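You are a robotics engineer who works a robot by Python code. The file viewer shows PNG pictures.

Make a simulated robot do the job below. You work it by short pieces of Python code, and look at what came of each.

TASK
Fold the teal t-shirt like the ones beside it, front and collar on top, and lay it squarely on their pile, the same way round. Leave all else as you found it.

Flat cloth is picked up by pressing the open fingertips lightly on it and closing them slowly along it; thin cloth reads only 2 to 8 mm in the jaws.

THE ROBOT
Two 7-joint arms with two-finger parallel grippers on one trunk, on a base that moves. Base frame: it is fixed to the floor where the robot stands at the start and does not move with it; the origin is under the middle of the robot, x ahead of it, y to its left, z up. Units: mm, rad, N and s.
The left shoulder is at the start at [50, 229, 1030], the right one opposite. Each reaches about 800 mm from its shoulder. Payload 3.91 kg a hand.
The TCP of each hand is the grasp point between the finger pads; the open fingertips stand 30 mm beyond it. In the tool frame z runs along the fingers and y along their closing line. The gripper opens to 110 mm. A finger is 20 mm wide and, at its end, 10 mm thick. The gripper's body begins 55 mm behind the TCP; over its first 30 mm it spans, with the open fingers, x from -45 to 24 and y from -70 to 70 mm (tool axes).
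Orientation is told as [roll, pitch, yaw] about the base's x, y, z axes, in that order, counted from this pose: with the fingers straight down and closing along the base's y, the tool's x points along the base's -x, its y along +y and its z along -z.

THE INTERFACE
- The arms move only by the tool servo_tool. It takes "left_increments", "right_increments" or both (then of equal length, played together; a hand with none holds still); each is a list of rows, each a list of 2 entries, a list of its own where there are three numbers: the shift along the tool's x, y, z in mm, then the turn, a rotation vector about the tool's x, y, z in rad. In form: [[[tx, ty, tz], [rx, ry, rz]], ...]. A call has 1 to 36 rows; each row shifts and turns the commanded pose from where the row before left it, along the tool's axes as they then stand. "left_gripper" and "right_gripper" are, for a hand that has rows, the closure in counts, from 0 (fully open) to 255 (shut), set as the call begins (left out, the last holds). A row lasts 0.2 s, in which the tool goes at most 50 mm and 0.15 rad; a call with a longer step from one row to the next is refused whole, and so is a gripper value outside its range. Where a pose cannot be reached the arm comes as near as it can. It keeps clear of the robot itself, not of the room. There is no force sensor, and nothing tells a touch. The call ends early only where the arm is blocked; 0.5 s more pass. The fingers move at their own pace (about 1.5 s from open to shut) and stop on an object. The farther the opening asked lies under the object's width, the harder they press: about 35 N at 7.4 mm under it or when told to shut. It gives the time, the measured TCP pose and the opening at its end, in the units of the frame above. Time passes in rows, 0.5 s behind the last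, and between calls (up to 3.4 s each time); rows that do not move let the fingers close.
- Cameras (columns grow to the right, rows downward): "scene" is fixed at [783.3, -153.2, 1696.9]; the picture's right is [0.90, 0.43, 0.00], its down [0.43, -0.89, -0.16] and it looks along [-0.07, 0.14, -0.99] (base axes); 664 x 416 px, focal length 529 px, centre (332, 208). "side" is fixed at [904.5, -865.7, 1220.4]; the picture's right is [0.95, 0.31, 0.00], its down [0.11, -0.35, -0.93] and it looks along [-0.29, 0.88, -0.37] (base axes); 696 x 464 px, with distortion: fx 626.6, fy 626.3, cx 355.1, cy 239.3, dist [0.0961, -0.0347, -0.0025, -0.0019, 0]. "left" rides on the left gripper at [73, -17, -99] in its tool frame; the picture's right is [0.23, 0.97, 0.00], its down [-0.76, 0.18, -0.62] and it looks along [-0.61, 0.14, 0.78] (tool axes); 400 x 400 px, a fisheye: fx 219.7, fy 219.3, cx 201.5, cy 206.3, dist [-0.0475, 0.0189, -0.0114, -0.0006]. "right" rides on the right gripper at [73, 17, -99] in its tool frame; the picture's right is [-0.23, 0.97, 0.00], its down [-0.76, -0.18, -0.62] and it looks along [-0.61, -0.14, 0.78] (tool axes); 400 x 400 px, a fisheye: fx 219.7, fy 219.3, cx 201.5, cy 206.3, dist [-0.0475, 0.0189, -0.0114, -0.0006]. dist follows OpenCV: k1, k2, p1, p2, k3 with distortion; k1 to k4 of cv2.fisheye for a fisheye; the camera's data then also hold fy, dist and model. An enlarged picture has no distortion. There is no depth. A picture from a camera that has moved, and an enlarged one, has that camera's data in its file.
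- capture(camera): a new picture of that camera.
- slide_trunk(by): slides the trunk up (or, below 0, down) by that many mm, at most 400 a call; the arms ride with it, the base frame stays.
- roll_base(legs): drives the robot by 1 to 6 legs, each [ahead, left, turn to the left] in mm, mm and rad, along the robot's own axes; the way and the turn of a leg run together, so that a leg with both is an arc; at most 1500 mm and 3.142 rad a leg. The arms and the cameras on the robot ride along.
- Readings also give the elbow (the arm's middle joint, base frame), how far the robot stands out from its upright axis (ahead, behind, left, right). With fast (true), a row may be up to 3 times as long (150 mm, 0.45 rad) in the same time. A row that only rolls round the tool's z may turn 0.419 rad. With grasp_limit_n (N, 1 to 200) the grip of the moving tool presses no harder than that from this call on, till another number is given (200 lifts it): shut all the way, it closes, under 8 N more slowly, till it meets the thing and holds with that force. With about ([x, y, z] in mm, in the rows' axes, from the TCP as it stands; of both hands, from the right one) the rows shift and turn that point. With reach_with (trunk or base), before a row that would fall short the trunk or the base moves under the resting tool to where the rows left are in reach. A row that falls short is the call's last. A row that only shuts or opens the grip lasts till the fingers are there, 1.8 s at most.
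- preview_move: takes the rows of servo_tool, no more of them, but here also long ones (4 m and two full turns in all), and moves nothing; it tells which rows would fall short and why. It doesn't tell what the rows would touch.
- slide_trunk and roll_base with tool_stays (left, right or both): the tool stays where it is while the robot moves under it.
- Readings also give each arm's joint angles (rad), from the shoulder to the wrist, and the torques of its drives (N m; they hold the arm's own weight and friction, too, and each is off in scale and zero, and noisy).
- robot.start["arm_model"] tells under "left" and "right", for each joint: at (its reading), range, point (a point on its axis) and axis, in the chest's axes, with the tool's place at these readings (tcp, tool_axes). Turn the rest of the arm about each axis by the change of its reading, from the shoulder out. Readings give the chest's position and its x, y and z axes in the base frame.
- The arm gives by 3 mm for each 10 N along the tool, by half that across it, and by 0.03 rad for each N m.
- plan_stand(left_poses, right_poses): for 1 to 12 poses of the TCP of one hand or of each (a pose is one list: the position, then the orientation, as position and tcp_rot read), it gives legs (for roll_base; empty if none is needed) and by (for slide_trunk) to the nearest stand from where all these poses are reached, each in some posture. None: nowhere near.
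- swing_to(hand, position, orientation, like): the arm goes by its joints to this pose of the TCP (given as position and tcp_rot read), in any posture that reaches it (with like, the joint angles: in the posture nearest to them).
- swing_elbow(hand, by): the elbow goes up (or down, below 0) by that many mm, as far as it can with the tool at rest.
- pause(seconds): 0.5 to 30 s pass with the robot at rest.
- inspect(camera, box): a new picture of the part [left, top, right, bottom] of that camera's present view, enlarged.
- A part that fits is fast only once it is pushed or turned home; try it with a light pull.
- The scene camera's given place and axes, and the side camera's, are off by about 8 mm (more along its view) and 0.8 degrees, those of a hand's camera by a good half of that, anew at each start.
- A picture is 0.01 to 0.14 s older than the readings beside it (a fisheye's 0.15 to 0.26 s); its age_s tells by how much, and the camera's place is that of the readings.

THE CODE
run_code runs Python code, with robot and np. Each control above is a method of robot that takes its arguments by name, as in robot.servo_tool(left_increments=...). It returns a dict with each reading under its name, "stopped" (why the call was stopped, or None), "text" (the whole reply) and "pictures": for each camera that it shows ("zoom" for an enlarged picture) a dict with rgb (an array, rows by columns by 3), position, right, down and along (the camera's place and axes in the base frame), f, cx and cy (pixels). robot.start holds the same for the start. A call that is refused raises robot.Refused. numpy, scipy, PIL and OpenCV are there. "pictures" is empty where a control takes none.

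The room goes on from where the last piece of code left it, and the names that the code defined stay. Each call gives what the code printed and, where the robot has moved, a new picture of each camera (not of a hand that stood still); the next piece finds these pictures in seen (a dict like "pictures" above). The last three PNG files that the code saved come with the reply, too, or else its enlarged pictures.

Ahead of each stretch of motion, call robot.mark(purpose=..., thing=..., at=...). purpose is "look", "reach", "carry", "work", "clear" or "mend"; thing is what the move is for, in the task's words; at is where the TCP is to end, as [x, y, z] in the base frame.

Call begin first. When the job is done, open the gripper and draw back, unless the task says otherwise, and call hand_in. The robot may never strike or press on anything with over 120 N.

Request:
begin()

```text
The code runs in /workdir/runs/start0.
time_s: 0.0
left_position: [476.6, 68.6, 1042.1]
left_tcp_rot: [0.001, 0.0, 0.001]
left_grip_width: 110.2
left_joint angles: [1.789, 0.304, -1.225, 1.368, 1.709, -2.011, 1.131]
left_joint torques: [12.73, -0.83, 3.19, -0.56, 0.06, 0.02, -0.04]
left_elbow: [343.0, 305.4, 1101.7]
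right_position: [341.5, -238.4, 1021.4]
right_tcp_rot: [0.0, 0.001, 0.002]
right_grip_width: 110.1
right_joint angles: [1.78, 1.002, -1.162, 2.08, -1.155, 2.011, -1.946]
right_joint torques: [9.43, -1.22, 5.15, -1.71, 0.01, -0.04, 0.05]
right_elbow: [226.8, -479.9, 1078.6]
trunk travel left (down, up): [-250.0, 253.0]
robot x, y, heading: [-1.4, -5.1, 0.003]
stands out: [521.0, 295.0, 374.0, 548.0]
chest position: [0.5, -1.2, 1030.6]
chest axes: [[1.0, 0.0, 0.0], [0.0, 1.0, 0.0], [0.0, 0.0, 1.0]]
at 0 s; pictures: scene, right, left, side
```

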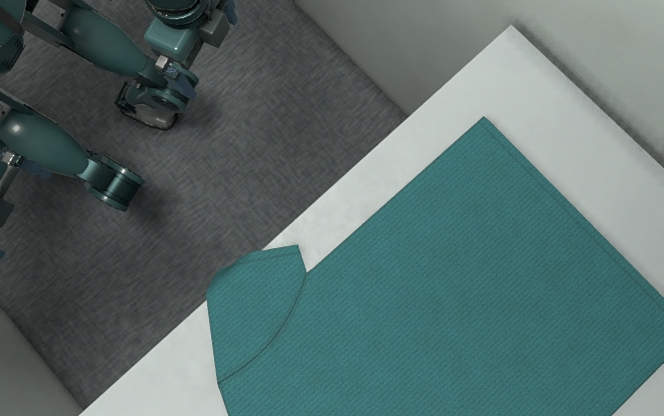

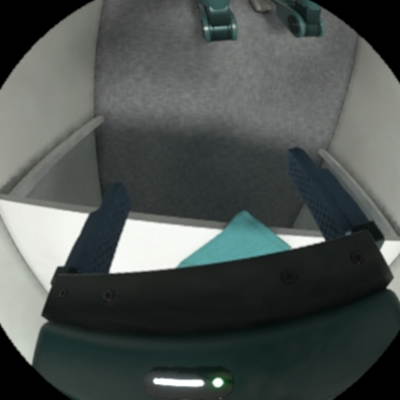

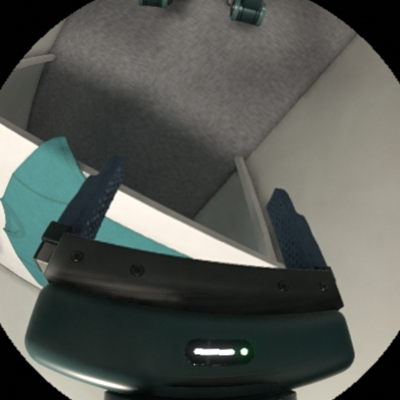

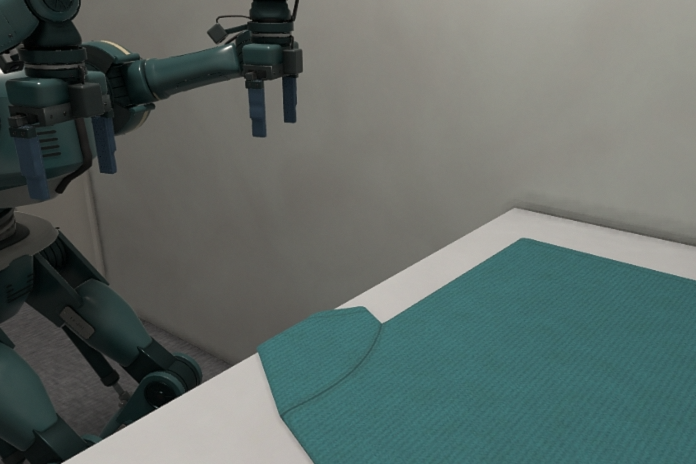

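```python
import os, json
print(os.getcwd(), os.listdir('.'))
s=robot.start
for k,v in s.items():
    if k=='pictures':
        for c,p in v.items():
            print(c,{kk:(vv if kk!='rgb' else vv.shape) for kk,vv in p.items()})
    else: print(k,v)
print([m for m in dir(robot) if not m.startswith('_')])
```

```text
/workdir/runs/start0 ['now.json', '.link', '.new', '.mark', '.shown', 'printed.txt', 'pics']
stopped None
text time_s: 0.0
left_position: [476.6, 68.6, 1042.1]
left_tcp_rot: [0.001, 0.0, 0.001]
left_grip_width: 110.2
left_joint angles: [1.789, 0.304, -1.225, 1.368, 1.709, -2.011, 1.131]
left_joint torques: [12.73, -0.83, 3.19, -0.56, 0.06, 0.02, -0.04]
left_elbow: [343.0, 305.4, 1101.7]
right_position: [341.5, -238.4, 1021.4]
right_tcp_rot: [0.0, 0.001, 0.002]
right_grip_width: 110.1
right_joint angles: [1.78, 1.002, -1.162, 2.08, -1.155, 2.011, -1.946]
right_joint torques: [9.43, -1.22, 5.15, -1.71, 0.01, -0.04, 0.05]
right_elbow: [226.8, -479.9, 1078.6]
trunk travel left (down, up): [-250.0, 253.0]
robot x, y, heading: [-1.4, -5.1, 0.003]
stands out: [521.0, 295.0, 374.0, 548.0]
chest position: [0.5, -1.2, 1030.6]
chest axes: [[1.0, 0.0, 0.0], [0.0, 1.0, 0.0], [0.0, 0.0, 1.0]]
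time_s 0.0
left_position [476.6, 68.6, 1042.1]
left_tcp_rot [0.001, 0.0, 0.001]
left_grip_width 110.2
left_joint angles [1.789, 0.304, -1.225, 1.368, 1.709, -2.011, 1.131]
left_joint torques [12.73, -0.83, 3.19, -0.56, 0.06, 0.02, -0.04]
left_elbow [343.0, 305.4, 1101.7]
right_position [341.5, -238.4, 1021.4]
right_tcp_rot [0.0, 0.001, 0.002]
right_grip_width 110.1
right_joint angles [1.78, 1.002, -1.162, 2.08, -1.155, 2.011, -1.946]
right_joint torques [9.43, -1.22, 5.15, -1.71, 0.01, -0.04, 0.05]
right_elbow [226.8, -479.9, 1078.6]
trunk travel left (down, up) [-250.0, 253.0]
robot x, y, heading [-1.4, -5.1, 0.003]
stands out [521.0, 295.0, 374.0, 548.0]
chest position [0.5, -1.2, 1030.6]
chest axes [[1.0, 0.0, 0.0], [0.0, 1.0, 0.0], [0.0, 0.0, 1.0]]
scene {'position': array([ 783.3, -153.2, 1696.9]), 'right': array([0.9022, 0.4313, 0.    ]), 'down': array([ 0.4258, -0.8907, -0.1593]), 'along': array([-0.0687,  0.1437, -0.9872]), 'f': 529.0, 'cx': 332.0, 'cy': 208.0, 'age_s': 0.028, 'rgb': (416, 664, 3)}
right {'position': array([ 270.3, -219.7, 1120.1]), 'right': array([ 2.266e-01,  9.740e-01, -6.000e-04]), 'down': array([ 0.7628, -0.1771,  0.6219]), 'along': array([ 0.6057, -0.1413, -0.7831]), 'f': 219.7, 'cx': 201.5, 'cy': 206.3, 'fy': 219.3, 'dist': array([-0.0475,  0.0189, -0.0114, -0.0006]), 'model': 'fisheye', 'age_s': 0.229, 'rgb': (400, 400, 3)}
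left {'position': array([ 402.5,   51.7, 1140.2]), 'right': array([-2.277e-01,  9.738e-01, -2.000e-04]), 'down': array([0.7622, 0.1784, 0.6223]), 'along': array([ 0.606 ,  0.1416, -0.7828]), 'f': 219.7, 'cx': 201.5, 'cy': 206.3, 'fy': 219.3, 'dist': array([-0.0475,  0.0189, -0.0114, -0.0006]), 'model': 'fisheye', 'age_s': 0.171, 'rgb': (400, 400, 3)}
side {'position': array([ 904.5, -865.7, 1220.4]), 'right': array([0.9499, 0.3124, 0.    ]), 'down': array([ 0.1148, -0.3489, -0.9301]), 'along': array([-0.2906,  0.8835, -0.3673]), 'f': 626.6, 'cx': 355.1, 'cy': 239.3, 'fy': 626.3, 'dist': array([ 0.0961, -0.0347, -0.0025, -0.0019,  0.    ]), 'model': 'radial', 'age_s': 0.036, 'rgb': (464, 696, 3)}
arm_model {'left': {'at': [1.78931, 0.30386, -1.2254, 1.36747, 1.70798, -2.0101, 1.13132], 'range': [[-1.15192, 2.96706], [-0.40143, 2.56563], [-2.56563, 2.56563], [0.03491, 2.51327], [-2.86234, 2.86234], [-2.00713, 2.00713], [-3.00197, 3.00197]], 'point': [[50.0, 164.6, 0.0], [50.0, 229.0, 0.0], [136.6, 256.8, 19.2], [342.8, 303.8, 71.9], [397.2, 234.7, 115.2], [475.9, 67.6, 202.0], [475.8, 67.6, 147.0]], 'axis': [[0.0, -1.0, 0.0], [-0.2168, 0.0, 0.9762], [-0.9315, -0.2993, -0.2068], [0.3029, -0.323, -0.8966], [-0.3854, 0.8189, -0.4252], [-0.9048, -0.4258, 0.0002], [0.0002, 0.0001, 1.0]], 'slides': [False, False, False, False, False, False, False], 'tcp': [475.8, 67.6, 12.0], 'tool_axes': [[-1.0, -0.0003, 0.0002], [-0.0003, 1.0, -0.0001], [-0.0002, -0.0001, -1.0]]}, 'right': {'at': [1.78041, 1.00252, -1.16239, 2.07991, -1.15506, 2.00992, -1.94622], 'range': [[-1.15192, 2.96706], [-0.40143, 2.56563], [-2.56563, 2.56563], [0.03491, 2.51327], [-2.86234, 2.86234], [-2.00713, 2.00713], [-3.00197, 3.00197]], 'point': [[50.0, -164.6, 0.0], [50.0, -229.0, 0.0], [99.0, -307.4, 10.4], [226.7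, -480.4, 45.7], [274.3, -409.5, 93.8], [342.0, -237.7, 180.6], [342.0, -237.7, 125.6]], 'axis': [[0.0, -1.0, 0.0], [0.2081, 0.0, -0.9781], [0.5264, -0.8428, 0.112], [-0.5184, -0.2137, 0.828], [0.3319, 0.842, 0.4252], [-0.9303, 0.3667, 0.0], [0.0, 0.0, -1.0]], 'slides': [False, False, False, False, False, False, False], 'tcp': [342.0, -237.7, -9.4], 'tool_axes': [[-1.0, 0.0001, 0.0], [0.0001, 1.0, 0.0], [0.0, 0.0, -1.0]]}}
['Refused', 'start']
at 0 s; pictures: none, as the robot has not moved
```

```python
from PIL import Image
import cv2
print(os.listdir('pics'))
P=robot.start['pictures']
def save(name,rgb,scale=1):
    im=Image.fromarray(np.asarray(rgb).astype(np.uint8))
    if scale!=1: im=im.resize((int(im.width*scale),int(im.height*scale)),Image.LANCZOS)
    im.save(name)
save('a.png',P['scene']['rgb'],2)
save('b.png',P['left']['rgb'],2.5)
save('c.png',P['right']['rgb'],2.5)
```

```text
['001_scene.png', '001_right.png', '000_scene.png', '000_left.json', '001_right.json', '000_left.png', '000_scene.json', '001_side.png', '001_side.json', '000_right.png', '001_left.png', '001_left.json', '000_side.json', '001_scene.json', '000_right.json', '000_side.png']
at 0 s; pictures: a.png, b.png, c.png
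```

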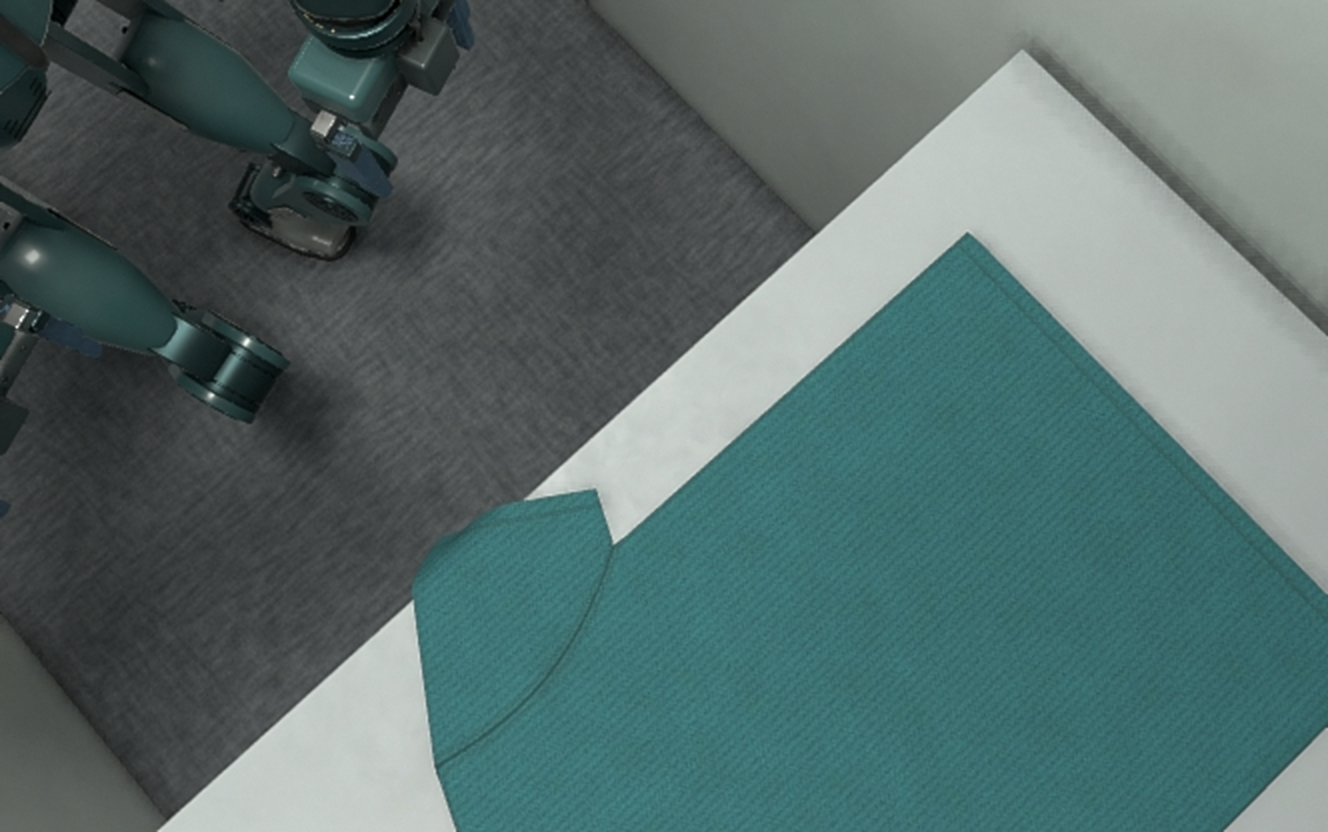

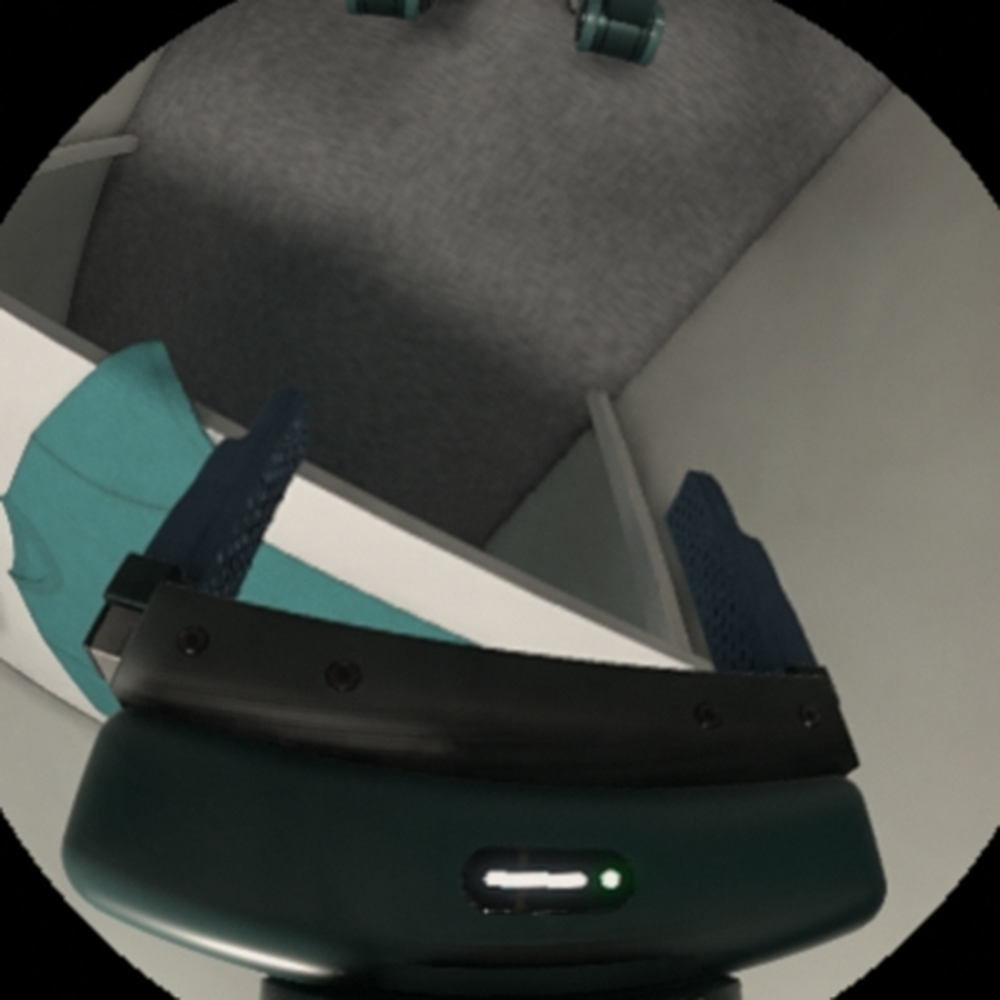

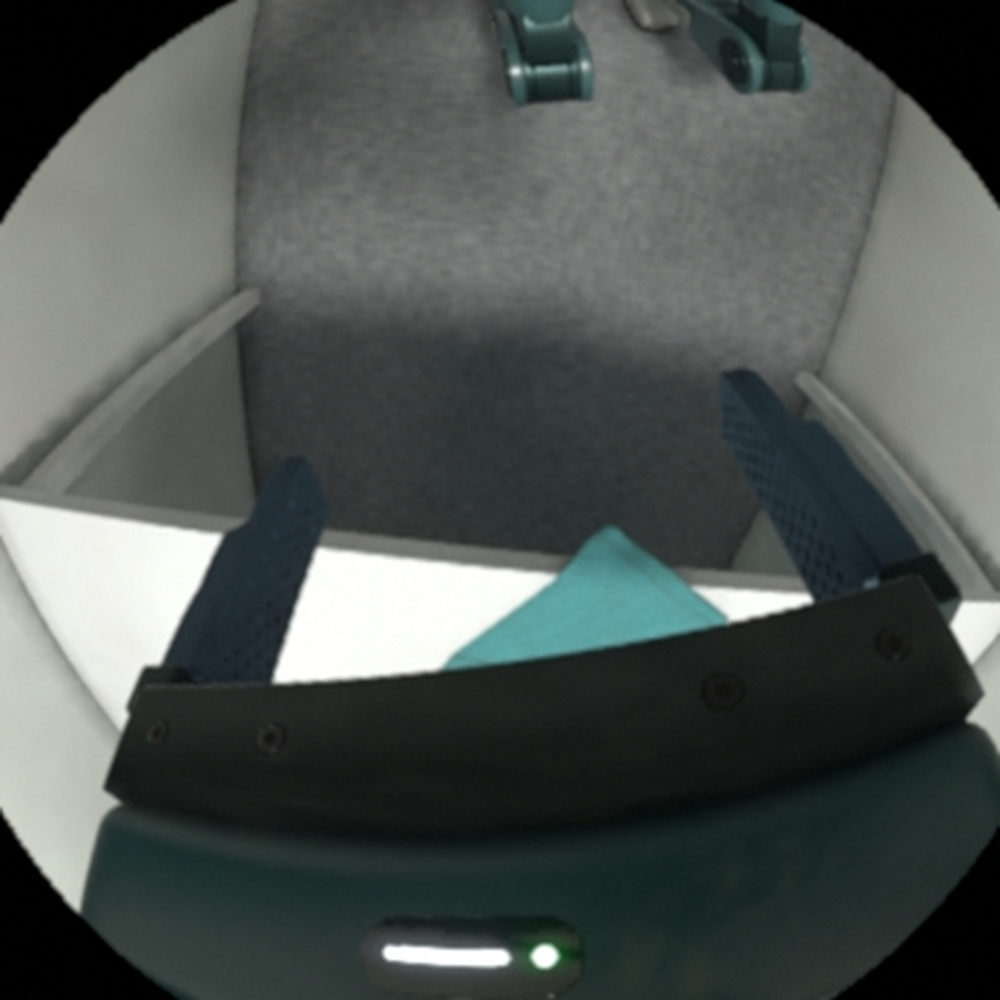

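```python
def ray(p,uv):
    uv=np.asarray(uv,float).reshape(-1,2)
    fx=p['f']; fy=p.get('fy',fx)
    K=np.array([[fx,0,p['cx']],[0,fy,p['cy']],[0,0,1]])
    m=p.get('model')
    if m=='fisheye':
        xd=(uv[:,0]-p['cx'])/fx; yd=(uv[:,1]-p['cy'])/fy
        td=np.hypot(xd,yd); th=td.copy(); k=p['dist']
        for _ in range(20):
            f=th*(1+k[0]*th**2+k[1]*th**4+k[2]*th**6+k[3]*th**8)-td
            df=1+3*k[0]*th**2+5*k[1]*th**4+7*k[2]*th**6+9*k[3]*th**8
            th-=f/df
        s_=np.sin(th)/np.maximum(td,1e-9)
        c=np.stack([xd*s_,yd*s_,np.cos(th)],1)
    elif m=='radial':
        n=cv2.undistortPoints(uv.reshape(-1,1,2),K,np.asarray(p['dist'],float)).reshape(-1,2)
        c=np.c_[n,np.ones(len(n))]
    else:
        c=np.c_[(uv[:,0]-p['cx'])/fx,(uv[:,1]-p['cy'])/fy,np.ones(len(uv))]
    R=np.stack([p['right'],p['down'],p['along']],0)
    d=c@R
    return d/np.linalg.norm(d,axis=1,keepdims=True)
def proj(p,X):
    X=np.asarray(X,float).reshape(-1,3)
    R=np.stack([p['right'],p['down'],p['along']],0)
    c=(X-np.asarray(p['position']))@R.T
    fx=p['f']; fy=p.get('fy',fx); m=p.get('model')
    if m=='fisheye':
        r=np.hypot(c[:,0],c[:,1]); th=np.arctan2(r,c[:,2]); k=p['dist']
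        td=th*(1+k[0]*th**2+k[1]*th**4+k[2]*th**6+k[3]*th**8)
        td=np.where(th>1.35,100,td)
        x=c[:,0]/np.maximum(r,1e-9)*td; y=c[:,1]/np.maximum(r,1e-9)*td
    else:
        z=np.where(c[:,2]>1e-6,c[:,2],1e-6)
        x=c[:,0]/z; y=c[:,1]/z
        if m=='radial':
            k1,k2,p1,p2,k3=p['dist']; r2=x*x+y*y
            g=1+k1*r2+k2*r2**2+k3*r2**3
            xx=x*g+2*p1*x*y+p2*(r2+2*x*x); yy=y*g+p1*(r2+2*y*y)+2*p2*x*y
            x=np.where(r2<1.2,xx,1e3); y=np.where(r2<1.2,yy,1e3)
    return np.stack([x*fx+p['cx'],y*fy+p['cy']],1)
def onz(p,uv,z):
    d=ray(p,uv); o=np.asarray(p['position'],float)
    t=(z-o[2])/d[:,2]
    return o+d*t[:,None]
def tri(obs):
    A=np.zeros((3,3)); b=np.zeros(3)
    for p,uv in obs:
        d=ray(p,uv)[0]; M=np.eye(3)-np.outer(d,d); A+=M; b+=M@np.asarray(p['position'])
    X=np.linalg.solve(A,b)
    res=[np.linalg.norm(np.cross(X-np.asarray(p['position']),ray(p,uv)[0])) for p,uv in obs]
    return X,res
np.set_printoptions(precision=1,suppress=True,linewidth=150)
for n,a,b in [('tabcorner',(512,25),(515,208)),('hem',(484,116),(524,238)),('sleeve',(298,245),(364,307)),('armpit',(306,272),(381,323)),('shoulder',(218,383),(281,415))]:
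    print(n,tri([(P['scene'],a),(P['side'],b)]))
```

```text
tabcorner (array([851.3, 415.9, 804.2]), [np.float64(19.167574694425255), np.float64(19.167574694425443)])
hem (array([877.3, 236.3, 807. ]), [np.float64(14.054585432494843), np.float64(14.054585432494825)])
sleeve (array([ 683.3, -108.7,  804.7]), [np.float64(13.832204241735422), np.float64(13.832204241735562)])
armpit (array([ 716.6, -143. ,  803.4]), [np.float64(12.383017507627276), np.float64(12.383017507627484)])
shoulder (array([ 668.8, -366.2,  803.7]), [np.float64(9.938137578686788), np.float64(9.938137578687058)])
at 0 s; pictures: none, as the robot has not moved
```

```python
def ortho(p,z,x0=300,x1=1700,y0=-1300,y1=600,res=2.0):
    # picture: up = +x, left = +y
    xs=np.arange(x1,x0,-res); ys=np.arange(y1,y0,-res)
    X,Y=np.meshgrid(xs,ys,indexing='ij')
    uv=proj(p,np.stack([X.ravel(),Y.ravel(),np.full(X.size,z)],1))
    im=cv2.remap(np.asarray(p['rgb']).astype(np.uint8),uv[:,0].reshape(X.shape).astype(np.float32),uv[:,1].reshape(X.shape).astype(np.float32),cv2.INTER_CUBIC)
    return im
def grid(im,x0=300,x1=1700,y0=-1300,y1=600,res=2.0,step=100):
    im=im.copy()
    for x in np.arange(np.ceil(x0/step)*step,x1,step):
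        r=int((x1-x)/res); cv2.line(im,(0,r),(12,r),(255,255,0),1); cv2.putText(im,str(int(x)),(14,r+4),0,0.35,(255,255,0),1)
        for y in np.arange(np.ceil(y0/step)*step,y1,step):
            cv2.circle(im,(int((y1-y)/res),r),1,(255,0,0),-1)
    for y in np.arange(np.ceil(y0/step)*step,y1,step):
        c=int((y1-y)/res); cv2.putText(im,str(int(y)),(c-14,12),0,0.35,(255,255,0),1)
    return im
ims=[grid(ortho(P[c],800)) for c in ['scene','side','left','right']]
save('a.png',np.vstack([np.hstack(ims[:2]),np.hstack(ims[2:])]))
```

```text
at 0 s; pictures: a.png
```

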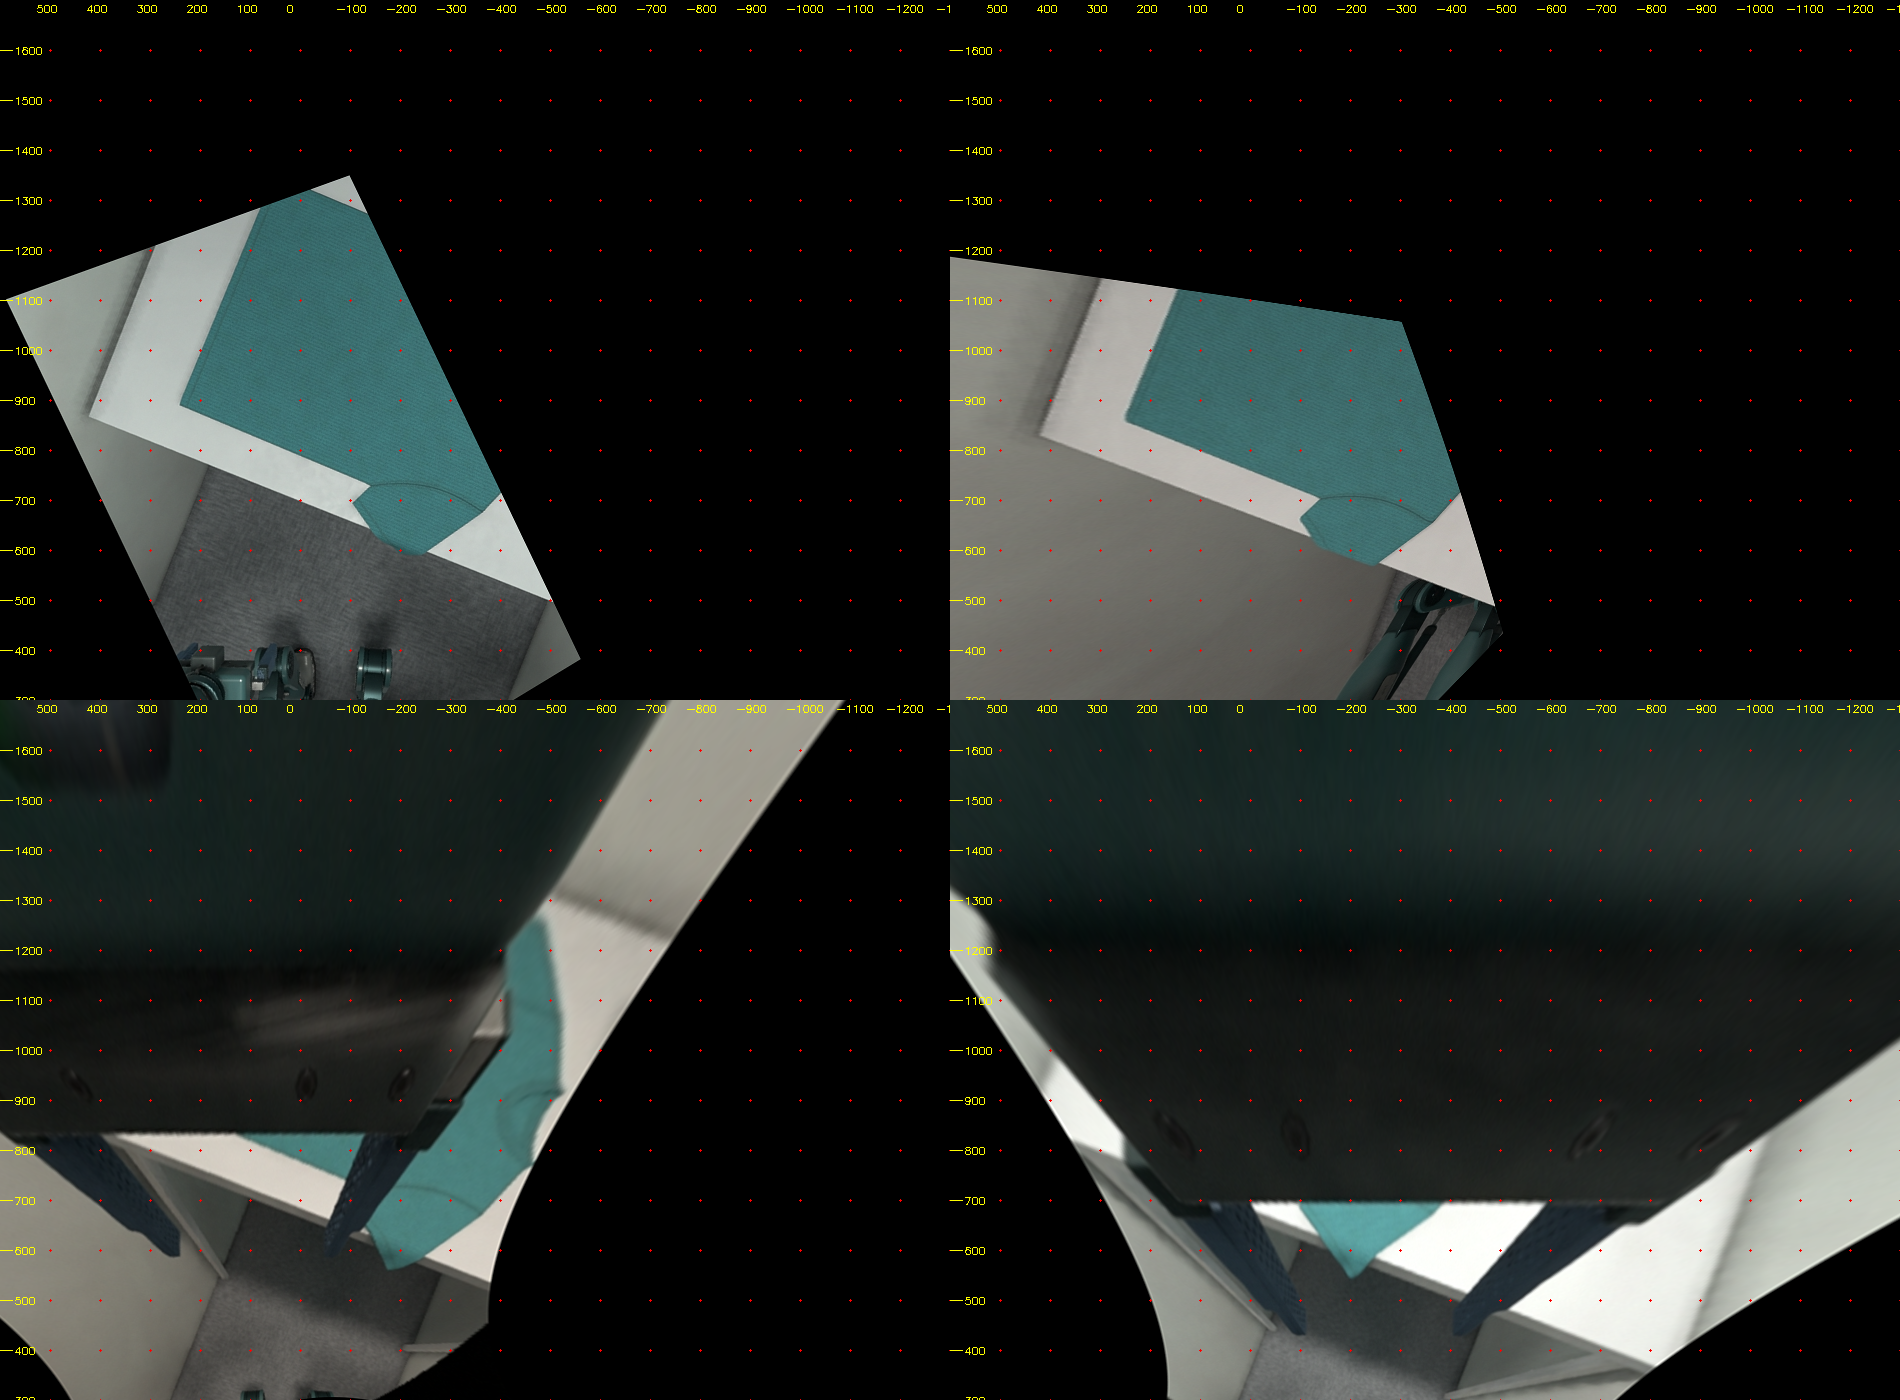

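```python
r=robot.inspect(camera='left',box=[0,130,130,300])
z=r['pictures']['zoom']; print({k:(v if k!='rgb' else v.shape) for k,v in z.items()})
save('a.png',z['rgb'])
r=robot.inspect(camera='right',box=[0,180,120,330])
save('b.png',r['pictures']['zoom']['rgb'])
r=robot.inspect(camera='side',box=[230,280,420,464])
save('c.png',r['pictures']['zoom']['rgb'])
```

```text
{'position': array([ 402.5,   51.7, 1140.2]), 'right': array([-0.2,  1. , -0. ]), 'down': array([0.8, 0.2, 0.6]), 'along': array([ 0.6,  0.1, -0.8]), 'f': 298.4, 'cx': 492.7, 'cy': 174.2, 'age_s': 0.171, 'rgb': (400, 400, 3)}
at 0 s; pictures: a.png, b.png, c.png
```

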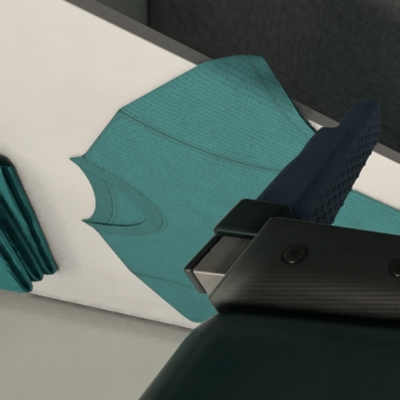

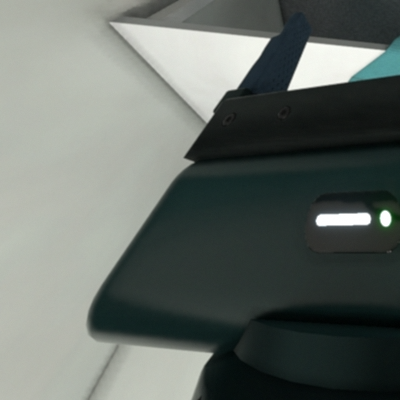

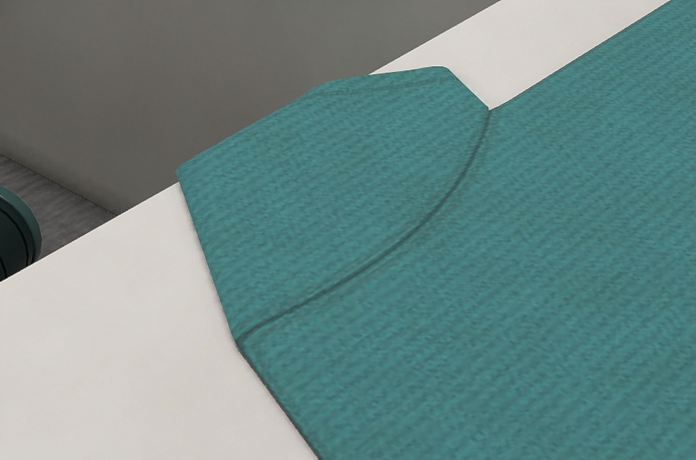

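```python
Z={}
for i,b in enumerate([[0,150,60,290],[0,190,30,270],[0,100,200,400]]):
    r=robot.inspect(camera='left',box=b)
    z=r['pictures']['zoom']; print({k:(v if k!='rgb' else v.shape) for k,v in z.items()})
    Z[i]=z
    save('abc'[i]+'.png',z['rgb'],2)
```

```text
{'position': array([ 402.5,   51.7, 1140.2]), 'right': array([-0.2,  1. , -0. ]), 'down': array([0.8, 0.2, 0.6]), 'along': array([ 0.6,  0.1, -0.8]), 'f': 375.2, 'cx': 639.3, 'cy': 154.4, 'age_s': 0.171, 'rgb': (400, 400, 3)}
{'position': array([ 402.5,   51.7, 1140.2]), 'right': array([-0.2,  1. , -0. ]), 'down': array([0.8, 0.2, 0.6]), 'along': array([ 0.6,  0.1, -0.8]), 'f': 681.1, 'cx': 1061.7, 'cy': 77.4, 'age_s': 0.171, 'rgb': (400, 400, 3)}
{'position': array([ 402.5,   51.7, 1140.2]), 'right': array([-0.2,  1. , -0. ]), 'down': array([0.8, 0.2, 0.6]), 'along': array([ 0.6,  0.1, -0.8]), 'f': 131.3, 'cx': 281.5, 'cy': 118.1, 'age_s': 0.171, 'rgb': (400, 400, 3)}
at 0 s; pictures: a.png, b.png, c.png
```

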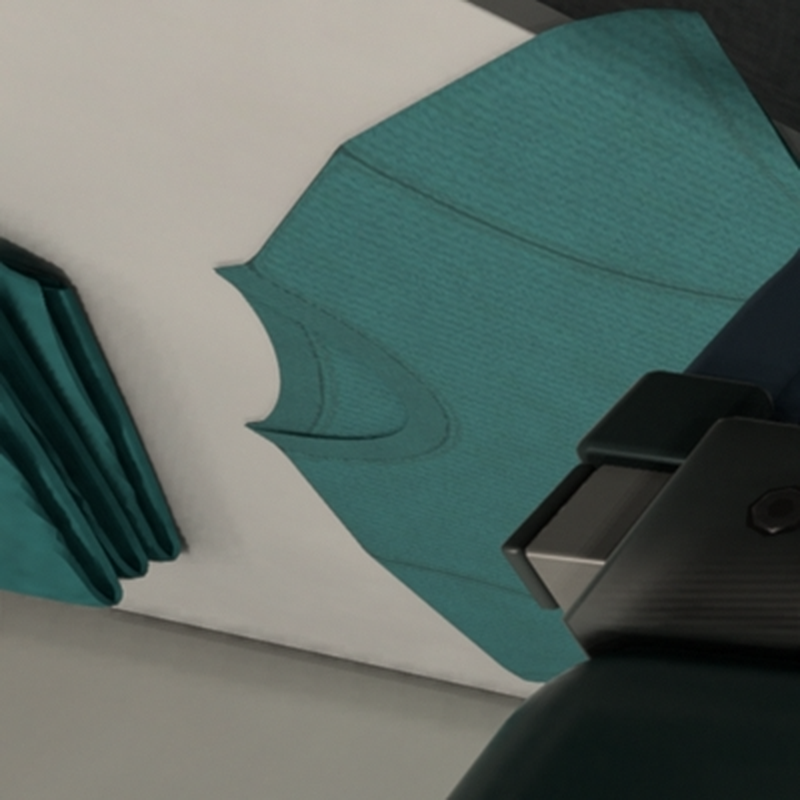

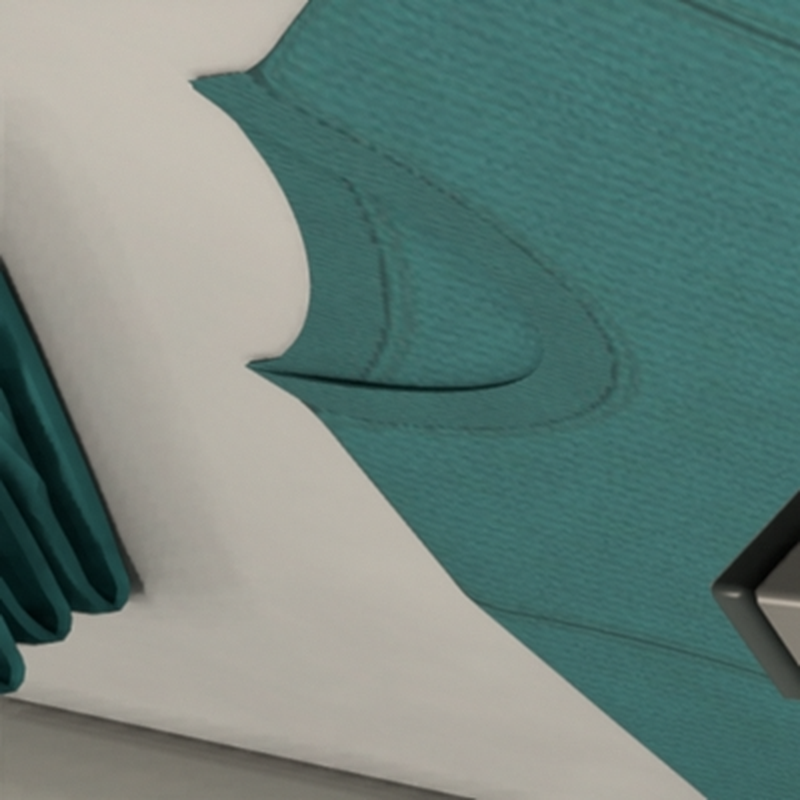

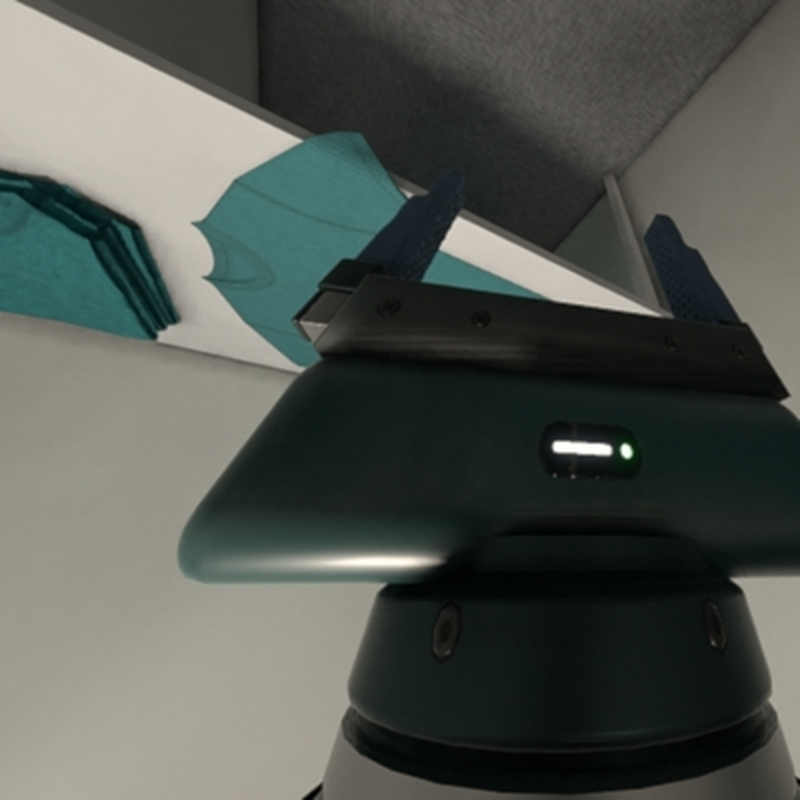

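```python
for i,b in enumerate([[0,120,40,330],[0,140,16,320]]):
    try:
        r=robot.inspect(camera='left',box=b)
    except Exception as e:
        print(e); continue
    z=r['pictures']['zoom']; print({k:(v if k!='rgb' else v.shape) for k,v in z.items()})
    Z[3+i]=z
    save('abc'[i]+'.png',z['rgb'],2)
save('c.png',np.hstack([grid(ortho(Z[3],850)),grid(ortho(Z[2],800))]))
```

```text
{'position': array([ 402.5,   51.7, 1140.2]), 'right': array([-0.2,  1. , -0. ]), 'down': array([0.8, 0.2, 0.6]), 'along': array([ 0.6,  0.1, -0.8]), 'f': 141.6, 'cx': 303.5, 'cy': 96.1, 'age_s': 0.171, 'rgb': (400, 400, 3)}
{'position': array([ 402.5,   51.7, 1140.2]), 'right': array([-0.2,  1. , -0. ]), 'down': array([0.8, 0.2, 0.6]), 'along': array([ 0.6,  0.1, -0.8]), 'f': 268.0, 'cx': 574.5, 'cy': 132.5, 'age_s': 0.171, 'rgb': (400, 400, 3)}
at 0 s; pictures: a.png, b.png, c.png
```

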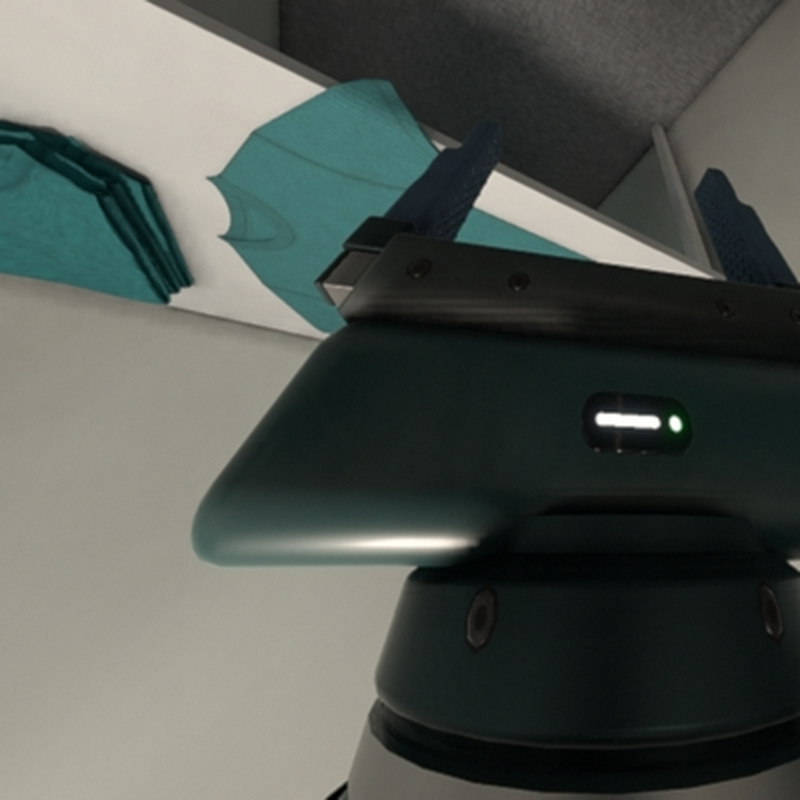

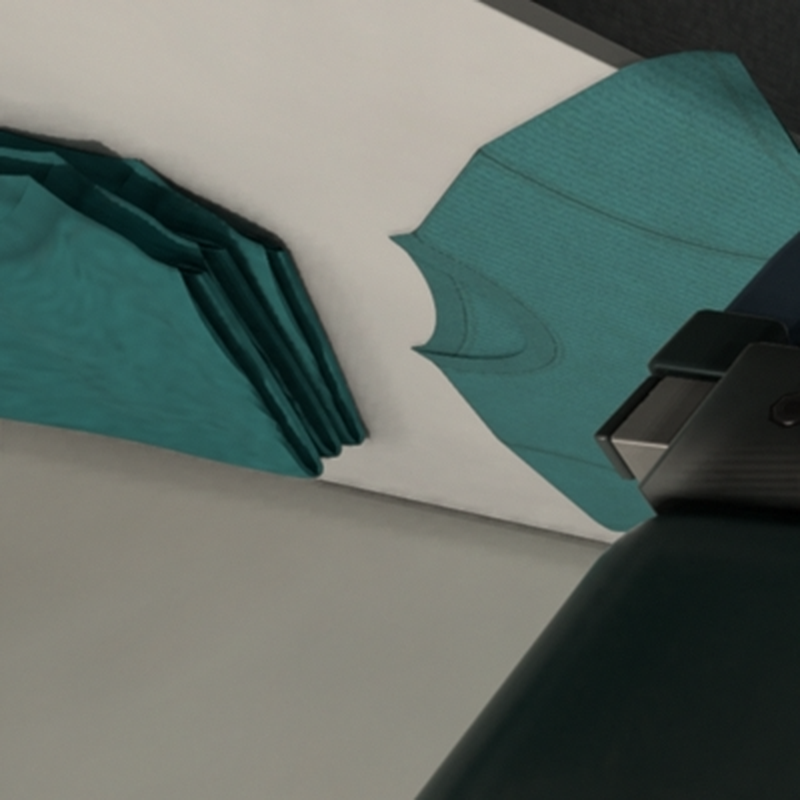

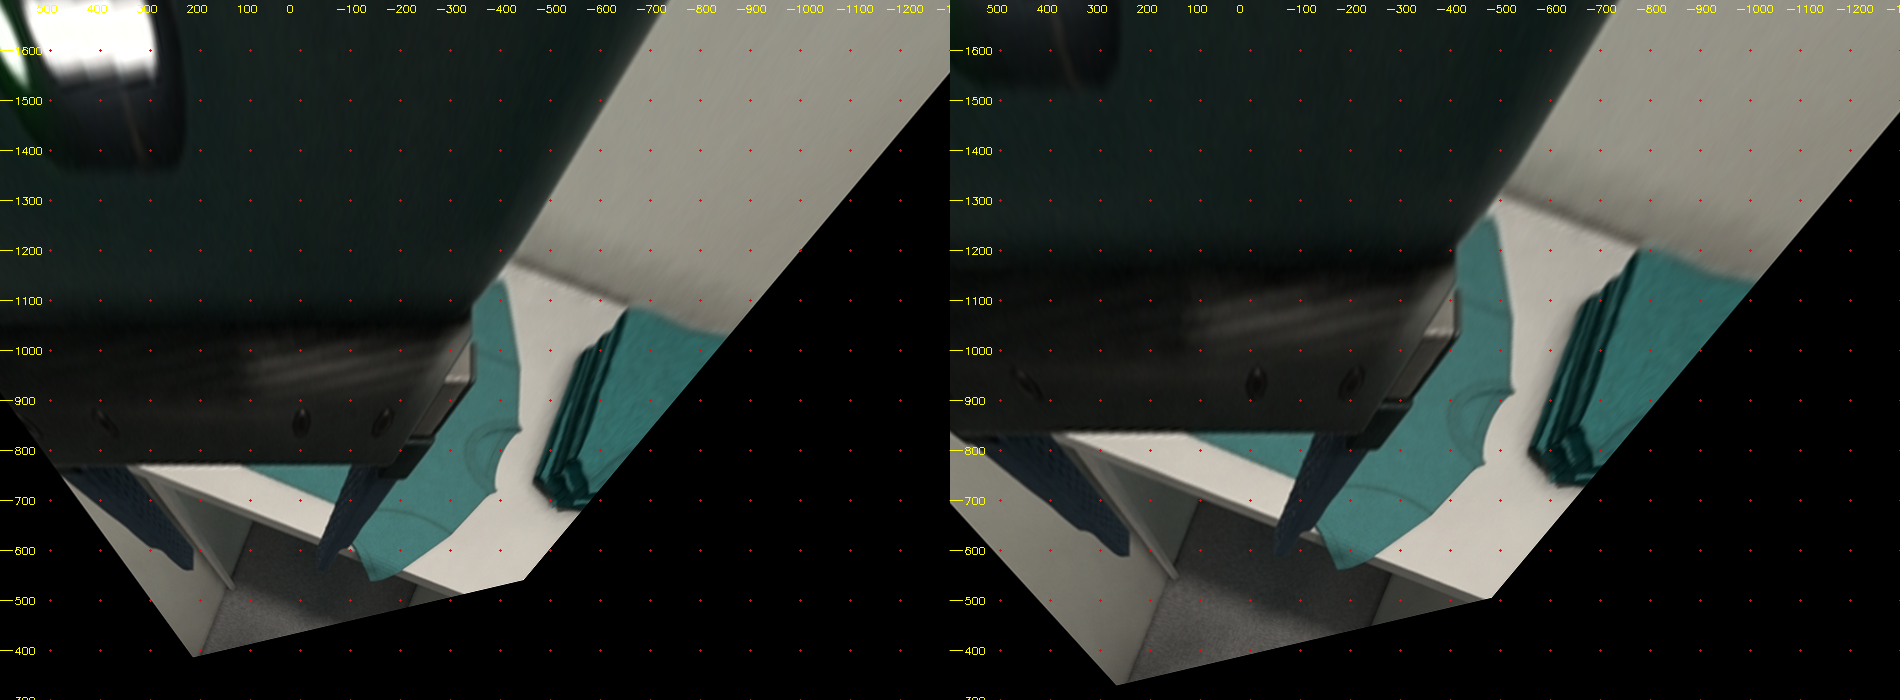

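```python
for i,(c,b) in enumerate([('side',[0,0,200,464]),('scene',[0,0,240,416]),('side',[500,0,696,464])]):
    try:
        r=robot.inspect(camera=c,box=b)
    except Exception as e:
        print(e); continue
    z=r['pictures']['zoom']; print({k:(v if k!='rgb' else v.shape) for k,v in z.items()})
    Z[5+i]=z
    save('abc'[i]+'.png',np.clip(255*(z['rgb']/255.)**0.7,0,255),1.5)
```

```text
{'position': array([ 904.5, -865.7, 1220.4]), 'right': array([0.9, 0.3, 0. ]), 'down': array([ 0.1, -0.3, -0.9]), 'along': array([-0.3,  0.9, -0.4]), 'f': 631.8, 'cx': 361.9, 'cy': 236.2, 'age_s': 0.036, 'rgb': (460, 696, 3)}
{'position': array([ 783.3, -153.2, 1696.9]), 'right': array([0.9, 0.4, 0. ]), 'down': array([ 0.4, -0.9, -0.2]), 'along': array([-0.1,  0.1, -1. ]), 'f': 529.0, 'cx': 332.0, 'cy': 208.0, 'age_s': 0.028, 'rgb': (416, 664, 3)}
{'position': array([ 904.5, -865.7, 1220.4]), 'right': array([0.9, 0.3, 0. ]), 'down': array([ 0.1, -0.3, -0.9]), 'along': array([-0.3,  0.9, -0.4]), 'f': 630.5, 'cx': 334.6, 'cy': 236.2, 'age_s': 0.036, 'rgb': (460, 696, 3)}
at 0 s; pictures: a.png, b.png, c.png
```

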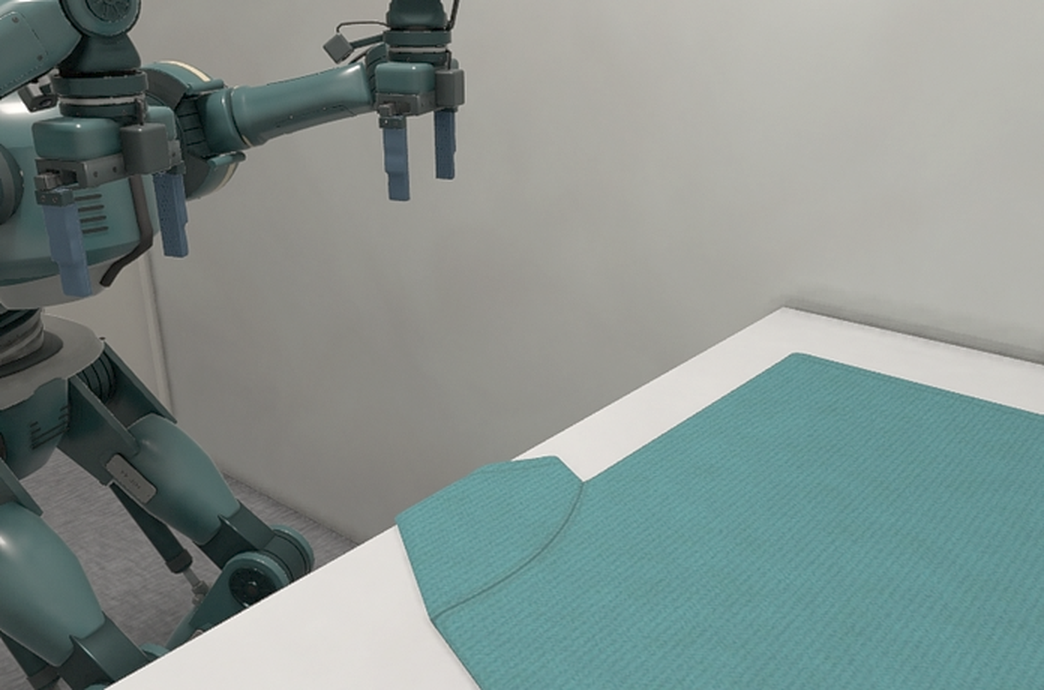

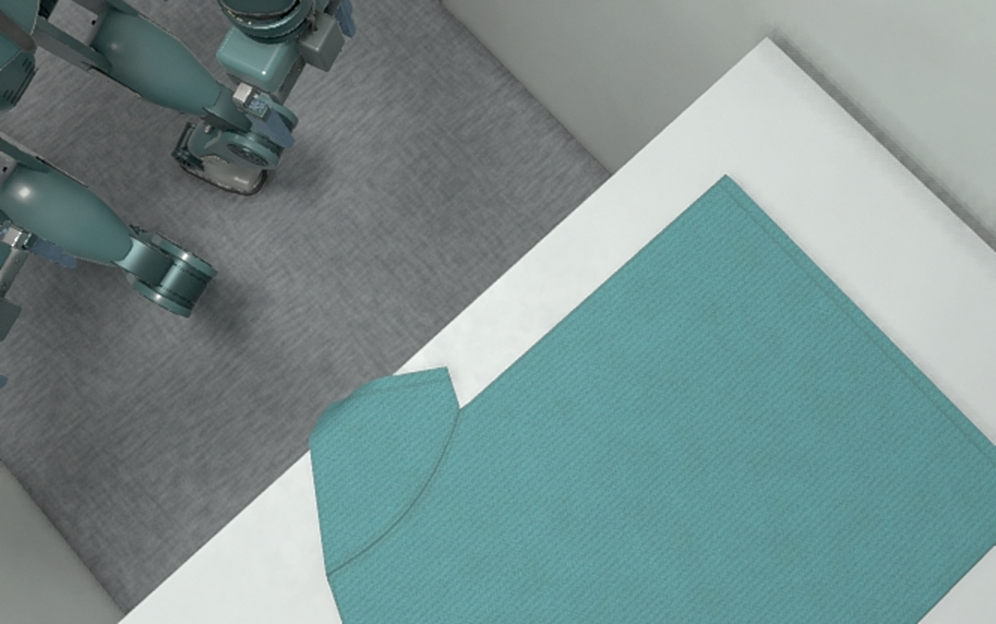

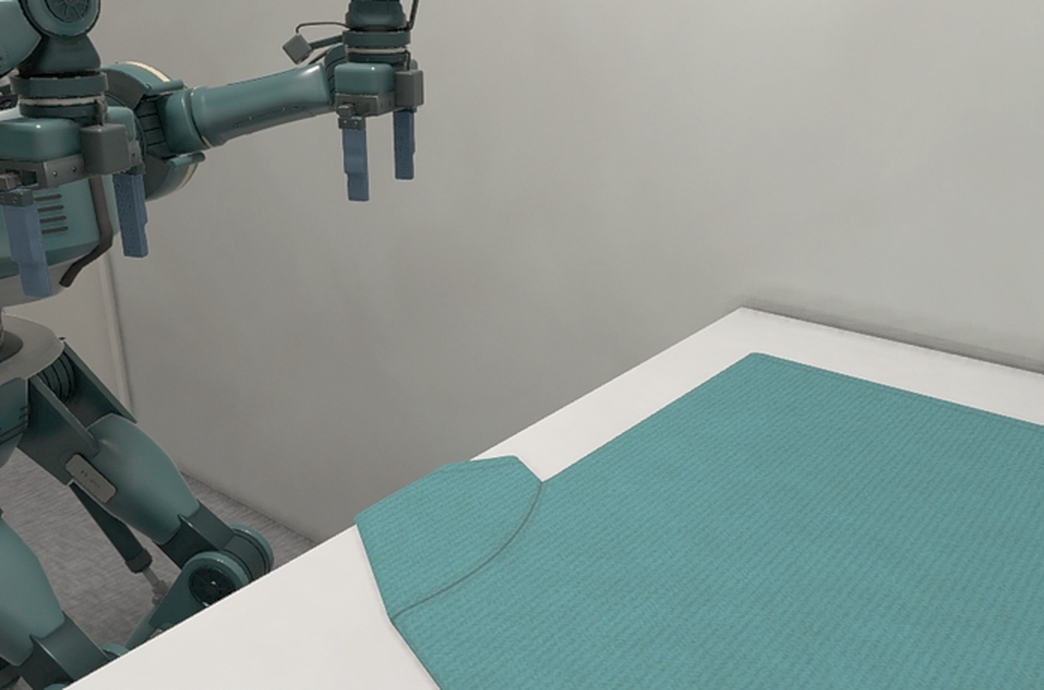

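```python
from scipy.spatial.transform import Rotation as Rot
from scipy.optimize import least_squares
R0=np.diag([-1.,1,-1])
def rpy2R(r): return Rot.from_euler('xyz',r).as_matrix()@R0
def R2rpy(R): return Rot.from_matrix(R@R0.T).as_euler('xyz')
AM=robot.start['arm_model']
def fk(hand,q,full=False):
    m=AM[hand]; T=np.eye(4); pts=[]
    for i in range(7):
        a=np.array(m['axis'][i],float); a/=np.linalg.norm(a); p=np.array(m['point'][i],float)
        pts.append(T[:3,:3]@p+T[:3,3])
        R=Rot.from_rotvec(a*(q[i]-m['at'][i])).as_matrix()
        Ti=np.eye(4); Ti[:3,:3]=R; Ti[:3,3]=p-R@p
        T=T@Ti
    pos=T[:3,:3]@np.array(m['tcp'])+T[:3,3]; R=T[:3,:3]@np.array(m['tool_axes']).T
    return (pos,R,np.array(pts)) if full else (pos,R)
for h in ['left','right']:
    q=np.array(AM[h]['at']); 
    for e in [0.035,0.2,0.3,0.5,0.8]:
        q[3]=e; _,_,pts=fk(h,q,True); print(h,e,np.linalg.norm(pts[5]-pts[1]))
# robot's body extents from the side view
for uv in [(88,165),(100,150),(68,228),(57,245),(200,375)]:
    d=ray(P['side'],uv)[0]; o=P['side']['position']
    print(uv,[o+d*(y-o[1])/d[1] for y in (0,100)])
print(tri([(P['scene'],(190,95)),(P['side'],(193,372))]))
# enlarged views of fingertips
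r=robot.inspect(camera='side',box=[220,70,330,150]); Z['sL']=r['pictures']['zoom']; save('a.png',Z['sL']['rgb'])
r=robot.inspect(camera='side',box=[10,110,140,210]); Z['sR']=r['pictures']['zoom']; save('b.png',Z['sR']['rgb'])
r=robot.inspect(camera='scene',box=[120,0,280,110]); Z['cL']=r['pictures']['zoom']; save('c.png',Z['cL']['rgb'])
```

```text
left 0.035 610.6531836916469
left 0.2 610.9950319405543
left 0.3 609.1789438177475
left 0.5 600.9884487391892
left 0.8 577.4887902521492
right 0.035 610.6193578069017
right 0.2 610.9612069157746
right 0.3 609.1452409230917
right 0.5 600.9552642589222
right 0.8 577.457060110602
(88, 165) [array([139.7,   0. , 937.3]), array([ 51.3, 100. , 904.6])]
(100, 150) [array([168.9,   0. , 965.8]), array([ 83.9, 100. , 936.4])]
(68, 228) [array([ 73.7,   0. , 814.5]), array([-22.2, 100. , 767.6])]
(57, 245) [array([ 42.3,   0. , 777.3]), array([-57.3, 100. , 726.1])]
(200, 375) [array([314.8,   0. , 549.7]), array([246.7, 100. , 472.2])]
(array([239.9, 122.8, 459.4]), [np.float64(21.864966832991556), np.float64(21.864966832991676)])
at 0 s; pictures: a.png, b.png, c.png
```

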